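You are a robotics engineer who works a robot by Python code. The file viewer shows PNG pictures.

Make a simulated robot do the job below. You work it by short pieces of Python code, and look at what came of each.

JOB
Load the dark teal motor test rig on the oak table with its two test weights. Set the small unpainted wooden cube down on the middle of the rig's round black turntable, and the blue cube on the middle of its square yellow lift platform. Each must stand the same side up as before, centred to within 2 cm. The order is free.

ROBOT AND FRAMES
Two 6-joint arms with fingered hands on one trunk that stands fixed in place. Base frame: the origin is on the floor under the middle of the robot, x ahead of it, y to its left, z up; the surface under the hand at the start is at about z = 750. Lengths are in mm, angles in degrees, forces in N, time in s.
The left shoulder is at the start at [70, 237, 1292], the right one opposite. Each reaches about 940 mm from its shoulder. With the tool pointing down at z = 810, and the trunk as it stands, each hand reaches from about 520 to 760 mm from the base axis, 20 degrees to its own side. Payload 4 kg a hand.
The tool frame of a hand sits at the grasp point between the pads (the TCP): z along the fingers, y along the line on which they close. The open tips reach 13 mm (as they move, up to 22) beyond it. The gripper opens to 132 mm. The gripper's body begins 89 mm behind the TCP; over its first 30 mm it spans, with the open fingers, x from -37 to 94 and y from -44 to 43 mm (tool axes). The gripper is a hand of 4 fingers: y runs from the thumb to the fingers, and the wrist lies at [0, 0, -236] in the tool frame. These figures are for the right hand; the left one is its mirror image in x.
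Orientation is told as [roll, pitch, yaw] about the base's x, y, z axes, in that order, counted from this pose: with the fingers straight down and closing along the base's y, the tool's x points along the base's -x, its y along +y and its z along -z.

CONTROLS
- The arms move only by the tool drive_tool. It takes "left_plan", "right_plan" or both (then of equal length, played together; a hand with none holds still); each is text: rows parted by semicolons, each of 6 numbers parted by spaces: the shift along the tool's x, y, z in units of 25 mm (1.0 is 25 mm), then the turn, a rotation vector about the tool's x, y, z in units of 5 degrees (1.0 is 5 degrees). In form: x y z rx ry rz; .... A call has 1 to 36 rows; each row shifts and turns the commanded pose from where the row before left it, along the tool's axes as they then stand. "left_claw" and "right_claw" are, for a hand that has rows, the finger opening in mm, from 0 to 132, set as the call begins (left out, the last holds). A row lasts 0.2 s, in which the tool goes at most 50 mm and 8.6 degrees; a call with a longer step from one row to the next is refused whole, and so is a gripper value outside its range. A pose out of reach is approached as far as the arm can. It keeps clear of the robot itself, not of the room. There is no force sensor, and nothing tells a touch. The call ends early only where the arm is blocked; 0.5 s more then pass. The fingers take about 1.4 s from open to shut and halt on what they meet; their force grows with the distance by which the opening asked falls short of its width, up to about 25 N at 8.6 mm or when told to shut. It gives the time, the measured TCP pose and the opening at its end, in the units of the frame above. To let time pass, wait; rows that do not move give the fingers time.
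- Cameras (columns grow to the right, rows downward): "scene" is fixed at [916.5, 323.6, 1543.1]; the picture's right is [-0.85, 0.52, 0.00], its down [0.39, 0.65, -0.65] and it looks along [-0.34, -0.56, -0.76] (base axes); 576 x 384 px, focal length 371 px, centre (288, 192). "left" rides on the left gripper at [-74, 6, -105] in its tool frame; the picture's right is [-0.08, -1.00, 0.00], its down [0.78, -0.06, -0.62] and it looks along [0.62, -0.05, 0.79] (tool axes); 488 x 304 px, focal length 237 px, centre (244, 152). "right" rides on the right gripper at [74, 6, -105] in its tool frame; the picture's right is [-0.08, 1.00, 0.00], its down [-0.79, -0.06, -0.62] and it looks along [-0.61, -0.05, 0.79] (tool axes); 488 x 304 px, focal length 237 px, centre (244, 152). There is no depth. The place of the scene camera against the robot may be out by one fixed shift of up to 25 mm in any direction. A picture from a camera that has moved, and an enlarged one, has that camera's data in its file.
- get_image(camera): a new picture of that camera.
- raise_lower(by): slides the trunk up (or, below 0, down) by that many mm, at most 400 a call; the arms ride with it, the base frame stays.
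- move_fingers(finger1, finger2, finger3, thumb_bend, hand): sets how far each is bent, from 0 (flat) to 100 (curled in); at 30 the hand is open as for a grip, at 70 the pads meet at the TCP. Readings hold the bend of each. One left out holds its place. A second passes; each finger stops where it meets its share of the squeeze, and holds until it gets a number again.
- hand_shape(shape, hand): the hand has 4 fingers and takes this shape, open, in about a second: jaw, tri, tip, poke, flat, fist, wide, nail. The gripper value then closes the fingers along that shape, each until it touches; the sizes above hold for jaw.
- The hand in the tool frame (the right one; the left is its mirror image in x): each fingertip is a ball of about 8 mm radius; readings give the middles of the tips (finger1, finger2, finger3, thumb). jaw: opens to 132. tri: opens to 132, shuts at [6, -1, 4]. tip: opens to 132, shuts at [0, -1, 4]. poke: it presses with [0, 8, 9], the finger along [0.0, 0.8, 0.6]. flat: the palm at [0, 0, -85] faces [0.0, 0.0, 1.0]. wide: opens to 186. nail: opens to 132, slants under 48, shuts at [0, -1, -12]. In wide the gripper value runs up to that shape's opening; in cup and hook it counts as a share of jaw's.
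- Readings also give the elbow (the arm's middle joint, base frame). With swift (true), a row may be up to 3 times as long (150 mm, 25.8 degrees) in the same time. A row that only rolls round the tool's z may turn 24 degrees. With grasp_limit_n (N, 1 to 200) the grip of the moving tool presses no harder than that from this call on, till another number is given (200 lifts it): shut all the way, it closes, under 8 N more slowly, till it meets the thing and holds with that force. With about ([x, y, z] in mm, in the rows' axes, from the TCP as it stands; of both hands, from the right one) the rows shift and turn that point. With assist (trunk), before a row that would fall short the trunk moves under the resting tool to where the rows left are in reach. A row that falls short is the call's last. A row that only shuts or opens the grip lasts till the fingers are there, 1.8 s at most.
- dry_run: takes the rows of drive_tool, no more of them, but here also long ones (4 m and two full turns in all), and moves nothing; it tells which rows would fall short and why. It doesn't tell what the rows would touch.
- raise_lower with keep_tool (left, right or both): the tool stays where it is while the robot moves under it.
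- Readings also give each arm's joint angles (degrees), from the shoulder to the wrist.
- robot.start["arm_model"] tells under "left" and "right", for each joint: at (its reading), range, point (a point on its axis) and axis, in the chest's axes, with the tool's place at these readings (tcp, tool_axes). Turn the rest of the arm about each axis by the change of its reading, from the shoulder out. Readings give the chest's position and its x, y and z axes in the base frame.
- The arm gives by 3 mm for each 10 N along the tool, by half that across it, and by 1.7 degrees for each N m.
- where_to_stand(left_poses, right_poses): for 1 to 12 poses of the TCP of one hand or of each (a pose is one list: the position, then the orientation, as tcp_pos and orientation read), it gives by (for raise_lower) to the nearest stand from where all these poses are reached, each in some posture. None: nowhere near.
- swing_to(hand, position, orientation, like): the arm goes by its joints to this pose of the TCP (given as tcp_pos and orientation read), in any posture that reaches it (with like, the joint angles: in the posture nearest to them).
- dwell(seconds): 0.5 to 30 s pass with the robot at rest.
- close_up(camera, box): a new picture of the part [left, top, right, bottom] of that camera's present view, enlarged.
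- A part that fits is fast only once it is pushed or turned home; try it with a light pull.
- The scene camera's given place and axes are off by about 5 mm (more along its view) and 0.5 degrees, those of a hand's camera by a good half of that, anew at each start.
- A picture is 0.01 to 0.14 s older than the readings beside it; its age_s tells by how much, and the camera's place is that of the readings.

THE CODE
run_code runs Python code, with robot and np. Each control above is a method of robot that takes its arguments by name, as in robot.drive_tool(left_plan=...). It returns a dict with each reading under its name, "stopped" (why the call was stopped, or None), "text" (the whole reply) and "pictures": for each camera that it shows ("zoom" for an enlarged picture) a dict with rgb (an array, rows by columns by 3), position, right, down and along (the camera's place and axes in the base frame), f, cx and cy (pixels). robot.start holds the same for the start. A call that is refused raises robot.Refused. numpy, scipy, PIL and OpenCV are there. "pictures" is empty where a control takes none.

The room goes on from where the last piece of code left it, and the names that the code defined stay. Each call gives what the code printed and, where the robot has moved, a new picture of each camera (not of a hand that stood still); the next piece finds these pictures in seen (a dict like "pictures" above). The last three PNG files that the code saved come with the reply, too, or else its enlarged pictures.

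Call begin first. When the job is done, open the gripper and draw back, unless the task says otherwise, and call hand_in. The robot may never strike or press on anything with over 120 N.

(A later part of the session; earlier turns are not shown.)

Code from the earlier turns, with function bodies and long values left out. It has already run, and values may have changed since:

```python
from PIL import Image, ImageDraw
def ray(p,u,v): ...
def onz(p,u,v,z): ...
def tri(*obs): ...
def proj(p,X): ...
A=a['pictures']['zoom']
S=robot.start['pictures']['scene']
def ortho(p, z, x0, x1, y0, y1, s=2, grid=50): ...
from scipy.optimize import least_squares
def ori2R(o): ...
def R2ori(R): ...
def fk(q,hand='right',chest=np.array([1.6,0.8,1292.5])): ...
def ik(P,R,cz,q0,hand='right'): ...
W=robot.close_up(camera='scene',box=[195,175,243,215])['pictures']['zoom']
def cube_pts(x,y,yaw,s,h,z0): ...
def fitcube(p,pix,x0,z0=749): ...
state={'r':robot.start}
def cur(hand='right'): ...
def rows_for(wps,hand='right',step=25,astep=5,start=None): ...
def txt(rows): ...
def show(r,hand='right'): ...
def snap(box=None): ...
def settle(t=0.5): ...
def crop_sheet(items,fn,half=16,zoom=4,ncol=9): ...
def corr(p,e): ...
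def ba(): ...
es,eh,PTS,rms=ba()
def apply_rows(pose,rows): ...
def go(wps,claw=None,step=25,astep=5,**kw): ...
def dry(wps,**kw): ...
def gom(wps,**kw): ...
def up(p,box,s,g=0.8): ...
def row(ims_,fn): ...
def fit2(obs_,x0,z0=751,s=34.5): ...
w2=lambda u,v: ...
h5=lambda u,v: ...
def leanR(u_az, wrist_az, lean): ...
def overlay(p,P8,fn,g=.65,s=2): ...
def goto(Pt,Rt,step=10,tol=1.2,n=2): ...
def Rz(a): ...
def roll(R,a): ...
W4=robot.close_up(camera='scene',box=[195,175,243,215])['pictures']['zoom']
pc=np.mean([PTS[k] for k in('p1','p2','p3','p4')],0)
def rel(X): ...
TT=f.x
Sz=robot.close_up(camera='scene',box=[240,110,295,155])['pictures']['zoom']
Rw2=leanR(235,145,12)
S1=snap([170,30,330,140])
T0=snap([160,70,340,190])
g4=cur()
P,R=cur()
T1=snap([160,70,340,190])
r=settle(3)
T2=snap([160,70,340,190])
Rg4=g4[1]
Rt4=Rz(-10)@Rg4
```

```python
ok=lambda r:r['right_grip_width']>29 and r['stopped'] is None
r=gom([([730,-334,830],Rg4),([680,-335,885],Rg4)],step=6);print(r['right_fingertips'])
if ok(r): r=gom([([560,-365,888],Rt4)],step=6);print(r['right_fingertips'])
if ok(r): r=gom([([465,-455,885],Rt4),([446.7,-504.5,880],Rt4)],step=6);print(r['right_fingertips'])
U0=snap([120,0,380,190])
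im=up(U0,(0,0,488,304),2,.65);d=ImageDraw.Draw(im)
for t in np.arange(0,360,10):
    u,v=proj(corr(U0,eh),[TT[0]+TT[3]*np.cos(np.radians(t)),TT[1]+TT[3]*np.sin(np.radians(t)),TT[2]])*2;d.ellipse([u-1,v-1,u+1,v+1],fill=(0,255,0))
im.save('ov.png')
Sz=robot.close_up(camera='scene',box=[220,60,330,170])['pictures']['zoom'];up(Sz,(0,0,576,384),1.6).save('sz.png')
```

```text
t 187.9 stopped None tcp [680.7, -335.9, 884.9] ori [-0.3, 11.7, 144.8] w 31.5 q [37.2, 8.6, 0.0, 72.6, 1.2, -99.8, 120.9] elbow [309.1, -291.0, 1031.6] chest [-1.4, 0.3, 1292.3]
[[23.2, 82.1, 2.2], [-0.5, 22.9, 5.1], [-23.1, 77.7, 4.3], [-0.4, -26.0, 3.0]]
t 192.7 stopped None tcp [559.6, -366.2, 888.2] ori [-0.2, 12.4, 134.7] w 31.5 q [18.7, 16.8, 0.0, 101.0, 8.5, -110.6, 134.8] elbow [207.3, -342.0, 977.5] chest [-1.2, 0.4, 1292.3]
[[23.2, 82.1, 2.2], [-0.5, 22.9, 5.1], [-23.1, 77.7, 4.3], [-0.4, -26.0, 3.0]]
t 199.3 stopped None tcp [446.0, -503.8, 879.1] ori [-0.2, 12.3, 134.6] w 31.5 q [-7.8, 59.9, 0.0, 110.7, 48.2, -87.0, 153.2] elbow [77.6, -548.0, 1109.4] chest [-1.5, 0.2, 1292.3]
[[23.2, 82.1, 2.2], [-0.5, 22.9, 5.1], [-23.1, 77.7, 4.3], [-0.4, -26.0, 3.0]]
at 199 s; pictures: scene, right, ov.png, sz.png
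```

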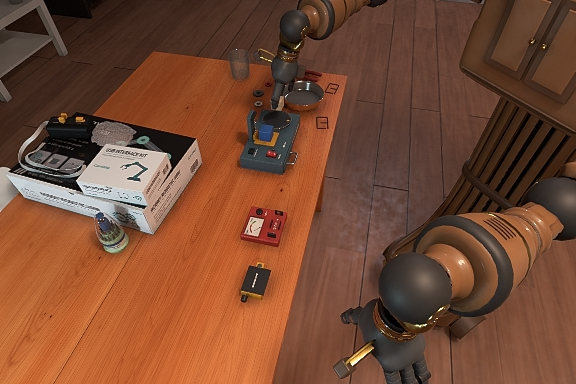

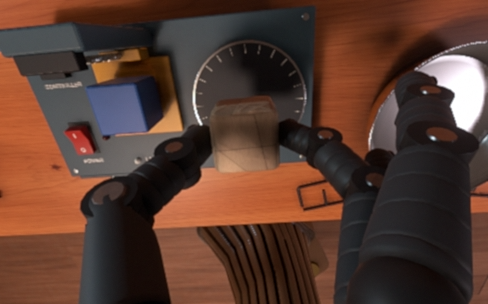

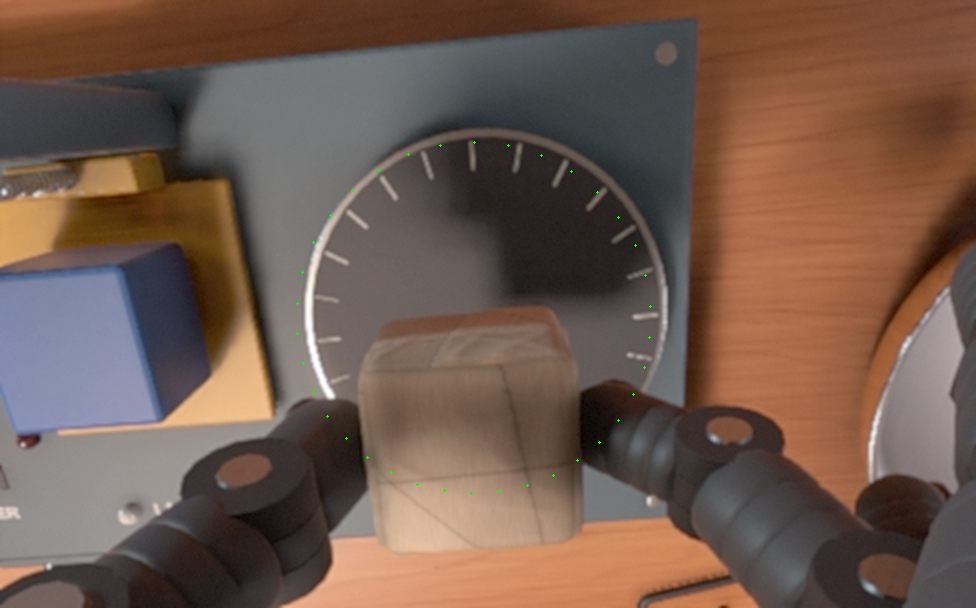

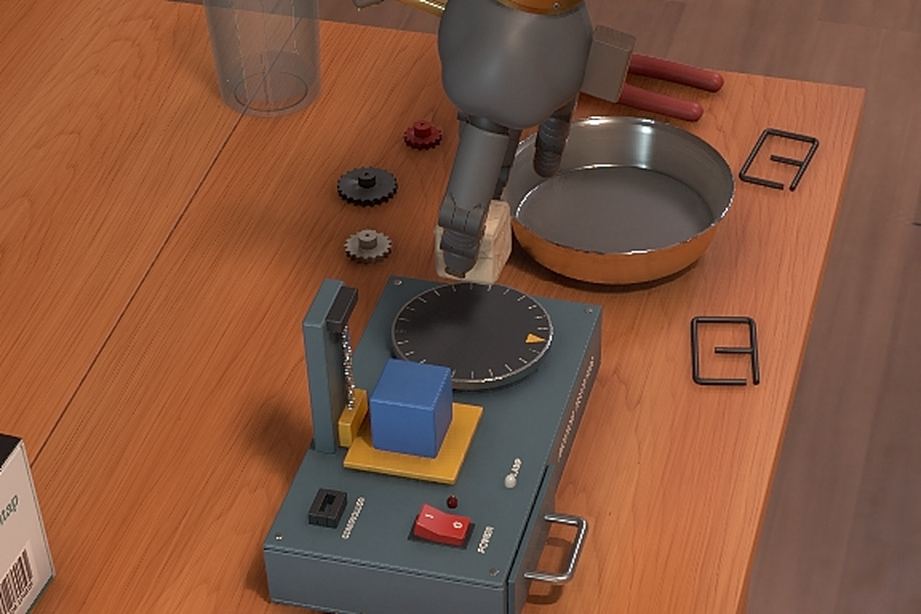

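```python
r=gom([([446.4,-506.8,848],Rt4)],step=5)
r=gom([([446.4,-506.8,838],Rt4)],step=3)
P,R=cur()
r=gom([([P[0],P[1],834],R)],step=2);print(r['right_fingertips'])
U1=snap([160,70,340,190])
Sz=robot.close_up(camera='scene',box=[250,95,305,140])['pictures']['zoom']
overlay(corr(Sz,es),cube_pts(TT[0],TT[1],45,34,34,TT[2]),'ov.png',g=.8,s=1.6)
row([up(j,(0,0,j['rgb'].shape[1],j['rgb'].shape[0]),1.2,.6) for j in (T2,U1)],'hold.png')
```

```text
t 201.0 stopped None tcp [447.0, -506.7, 849.1] ori [-0.2, 12.3, 134.7] w 31.5 q [-7.9, 55.0, 0.0, 107.5, 43.8, -85.9, 149.8] elbow [71.2, -529.6, 1084.1] chest [-1.4, 0.4, 1292.3]
t 202.3 stopped None tcp [446.7, -506.1, 838.6] ori [-0.2, 12.3, 134.7] w 31.5 q [-7.8, 53.0, 0.0, 106.4, 41.9, -85.5, 148.6] elbow [72.1, -521.8, 1074.4] chest [-1.3, 0.4, 1292.3]
t 203.1 stopped None tcp [447.7, -507.1, 833.7] ori [-0.2, 12.4, 134.7] w 31.2 q [-7.9, 52.5, 0.0, 105.9, 41.5, -85.2, 148.1] elbow [69.4, -520.7, 1070.8] chest [-1.4, 0.4, 1292.3]
[[23.2, 82.1, 2.2], [-0.5, 22.9, 5.1], [-23.1, 77.7, 4.3], [-0.4, -26.0, 3.0]]
at 203 s; pictures: scene, right, ov.png, hold.png
```

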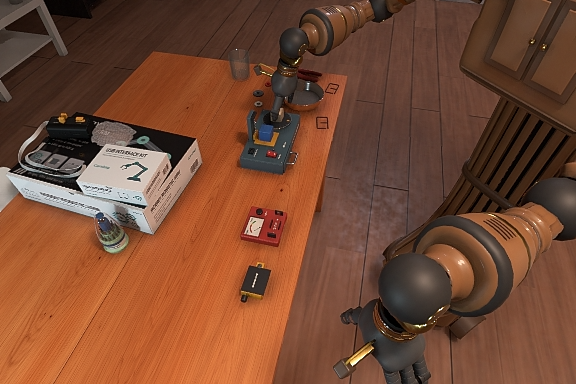

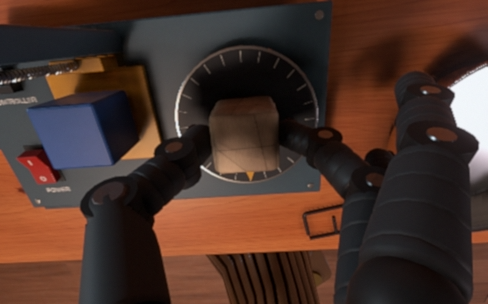

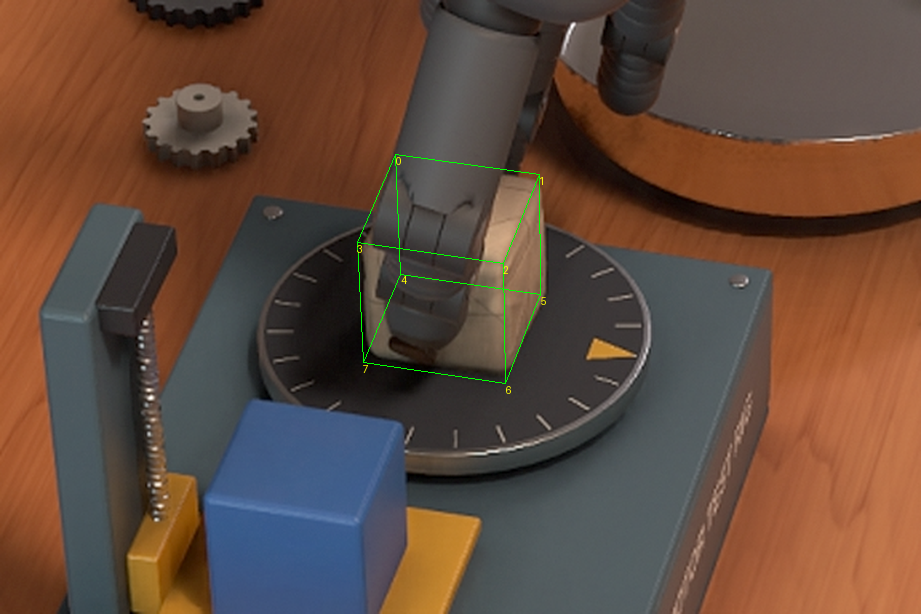

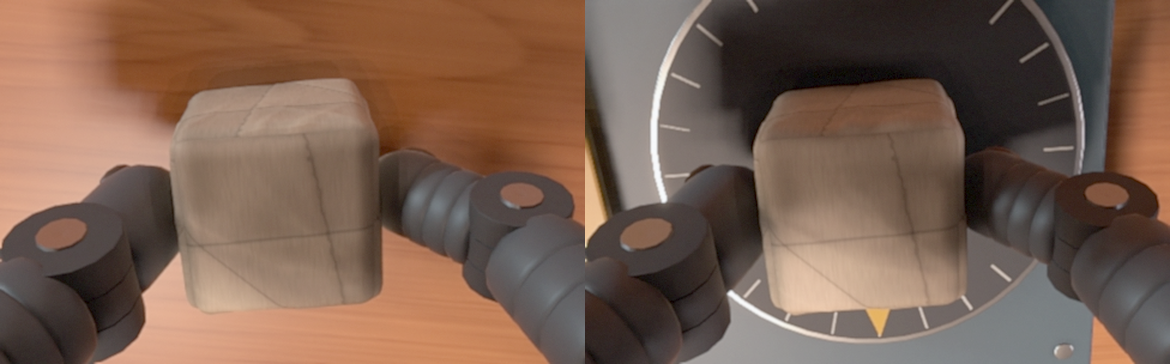

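```python
r=robot.drive_tool(right_plan='0 0 0 0 0 0',right_claw=56);state['r']=r;show(r);print(r['right_fingertips'])
P,R=cur()
r=gom([(P+[0,0,35],R)],step=6)
r=gom([([470,-505,935],R)],step=10)
settle(1)
V2=snap([90,0,350,170])
up(V2,(0,0,488,304),2,.65).save('v2.png')
Sz=robot.close_up(camera='scene',box=[240,98,305,155])['pictures']['zoom']
overlay(corr(Sz,es),cube_pts(TT[0],TT[1],45,34,34,TT[2]),'ov.png',g=.8,s=1.6)
```

```text
t 204.8 stopped None tcp [447.6, -507.1, 833.4] ori [-0.2, 12.3, 134.7] w 54.8 q [-7.9, 52.5, 0.0, 105.9, 41.5, -85.2, 148.1] elbow [69.4, -520.7, 1070.8] chest [-1.4, 0.4, 1292.3]
[[22.4, 102.2, -12.3], [0.1, 34.7, 4.8], [-22.5, 99.4, -8.8], [0.4, -37.0, 4.8]]
t 206.4 stopped None tcp [446.6, -508.0, 868.2] ori [-0.2, 12.4, 134.7] w 54.8 q [-7.9, 58.2, 0.0, 109.2, 46.6, -86.3, 151.6] elbow [75.1, -540.5, 1101.7] chest [-1.4, 0.4, 1292.3]
t 208.4 stopped None tcp [469.8, -502.0, 934.6] ori [-0.1, 12.1, 135.0] w 54.8 q [1.3, 59.7, 0.0, 110.8, 51.0, -95.7, 151.5] elbow [107.1, -544.5, 1110.9] chest [-1.4, 0.5, 1292.3]
t 209.4 stopped None tcp [469.9, -502.2, 934.3] ori [-0.1, 12.1, 135.0] w 54.8 q [1.2, 59.7, 0.0, 110.7, 51.0, -95.7, 151.5] elbow [107.1, -544.5, 1110.9] chest [-1.4, 0.4, 1292.3]
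at 209 s; pictures: scene, right, v2.png, ov.png
```

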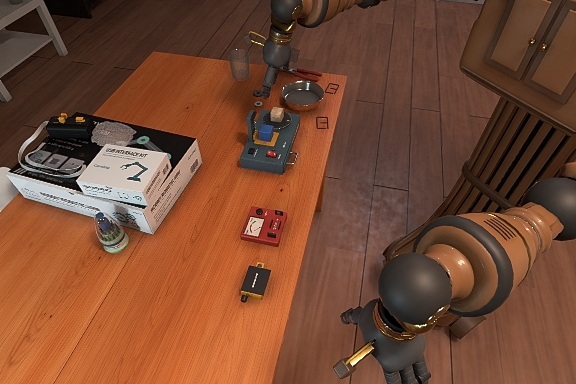

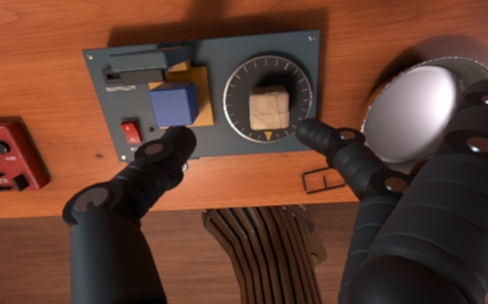

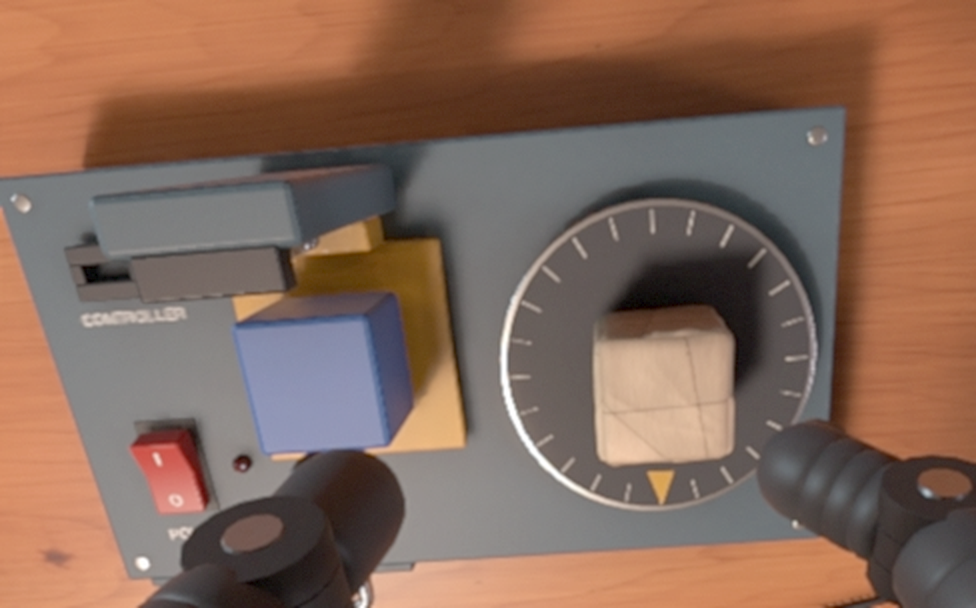

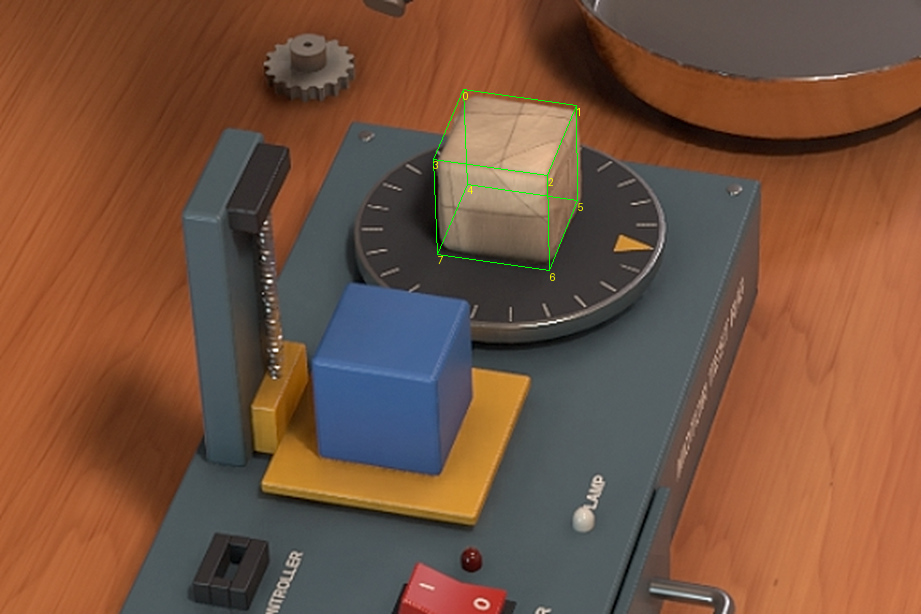

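```python
V2c=corr(V2,eh)
rimp=[(503,360),(655,201),(816,350),(668,508),(545,245),(770,245),(552,470)]
f=least_squares(lambda v:[np.linalg.norm(onz(V2c,u/2,w/2,TT[2])[:2]-v[:2])-v[2] for u,w in rimp],[446,-506,45]).x
wt=np.mean([onz(V2c,u/2,w/2,TT[2]+33.5) for u,w in [(593,341),(734,332),(734,460),(599,467)]],0)
print('wood offset',wt[:2]-f[:2])
pl=np.mean([onz(V2c,u/2,w/2,802.5) for u,w in [(440,239),(273,460)]],0)
bt=np.mean([onz(V2c,u/2,w/2,837.5) for u,w in [(235,323),(367,314),(391,446),(262,454)]],0)
print('blue offset',bt[:2]-pl[:2])
r=gom([([470,-500,1010],leanR(225,135,8))],step=15)
r=robot.drive_tool(right_plan='0 0 0 0 0 0',right_claw=132,grasp_limit_n=200);state['r']=r;show(r)
settle(3)
Sf=robot.get_image(camera='scene')['pictures']['scene']
row([up(S,(0,30,380,330),1.8),up(Sf,(0,30,380,330),1.8)],'final.png')
Af=robot.close_up(camera='scene',box=[200,90,320,190])['pictures']['zoom']
row([up(A,(0,0,576,384),1.2),up(Af,(0,0,576,384),1.2)],'final2.png')
Wf=robot.close_up(camera='scene',box=[254,95,302,135])['pictures']['zoom']
row([up(W,(170,90,400,320),2.4),up(Wf,(170,80,400,310),2.4)],'cmp1.png')
```

```text
wood offset [-0.5  0.8]
blue offset [0.9 0.2]
t 210.9 stopped None tcp [470.4, -501.5, 1011.7] ori [-0.2, 8.0, 135.1] w 54.8 q [10.0, 65.2, 0.0, 110.7, 62.6, -104.2, 152.6] elbow [126.3, -564.3, 1149.4] chest [-1.1, 0.5, 1292.3]
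t 212.0 stopped None tcp [470.3, -501.5, 1011.4] ori [-0.2, 8.0, 135.1] w 131.6 q [10.0, 65.1, 0.0, 110.7, 62.5, -104.2, 152.6] elbow [126.3, -564.3, 1149.4] chest [-1.3, 0.4, 1292.3]
t 215.0 stopped None tcp [470.2, -501.5, 1011.4] ori [-0.2, 8.0, 135.1] w 131.7 q [10.0, 65.1, 0.0, 110.7, 62.5, -104.2, 152.6] elbow [126.3, -564.3, 1149.4] chest [-1.4, 0.4, 1292.3]
at 215 s; pictures: scene, right, final.png, final2.png, cmp1.png
```

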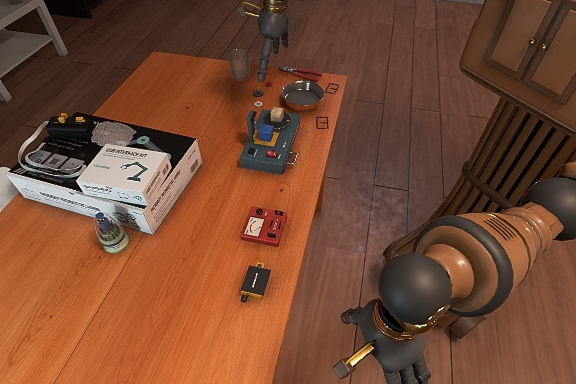

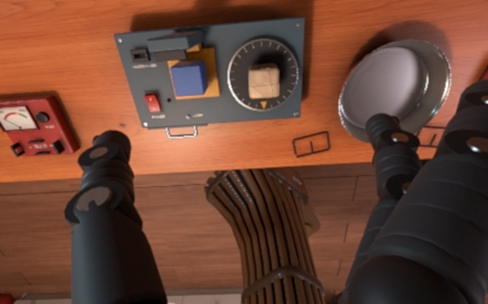

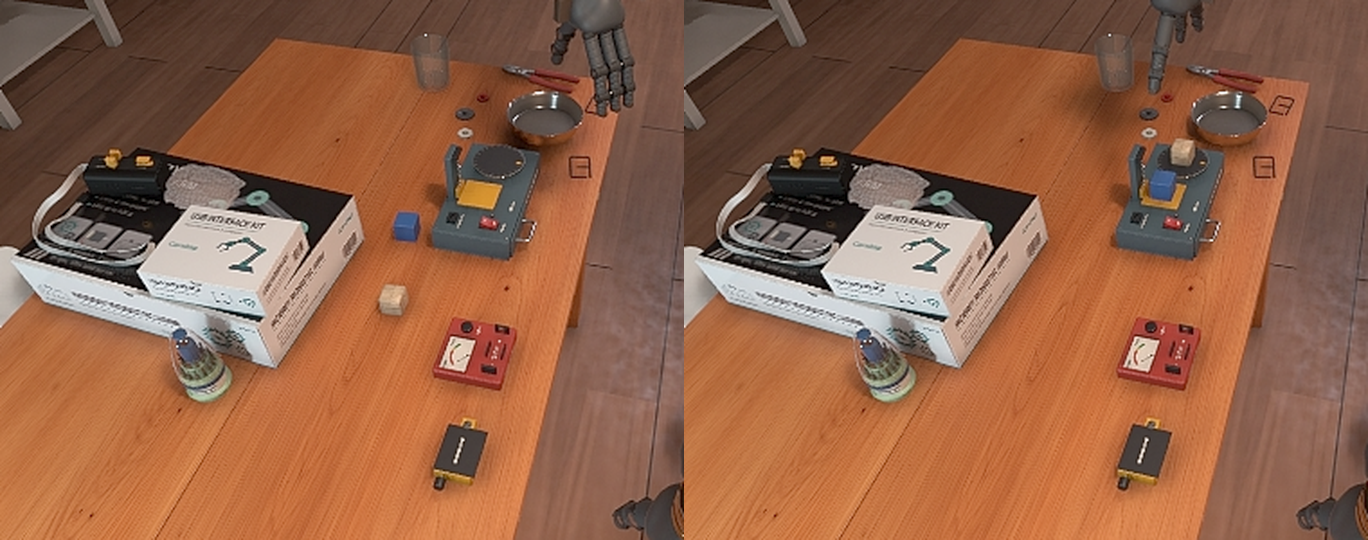

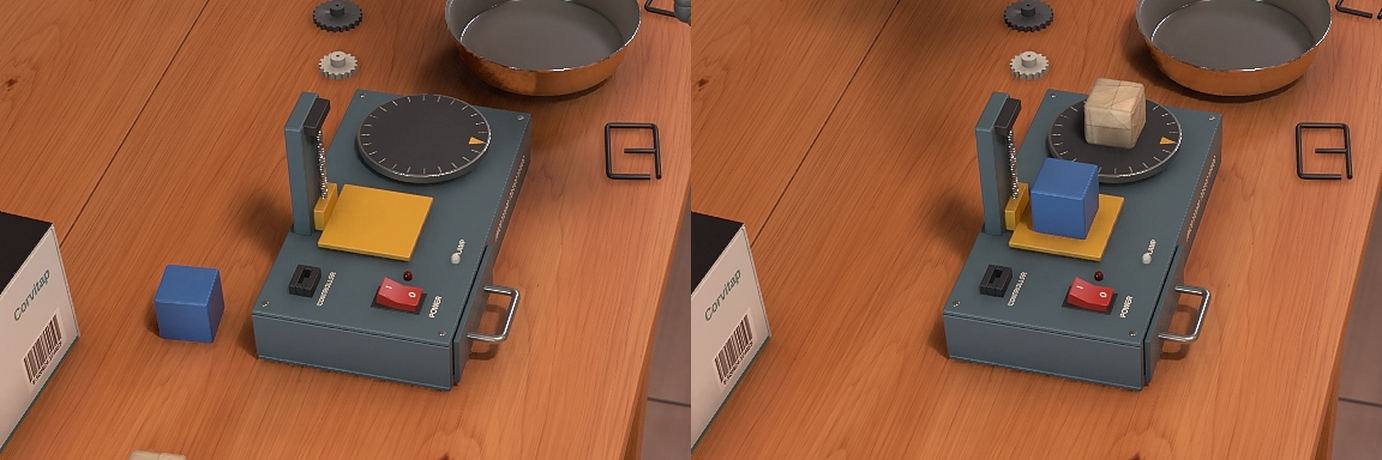

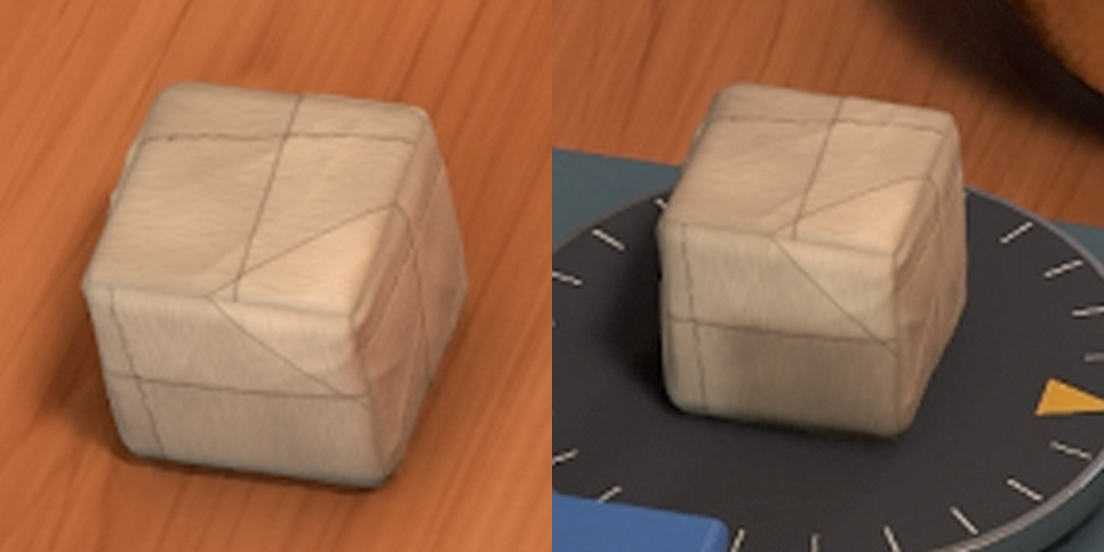

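Request:
hand_in()

```text
Handed in.
```

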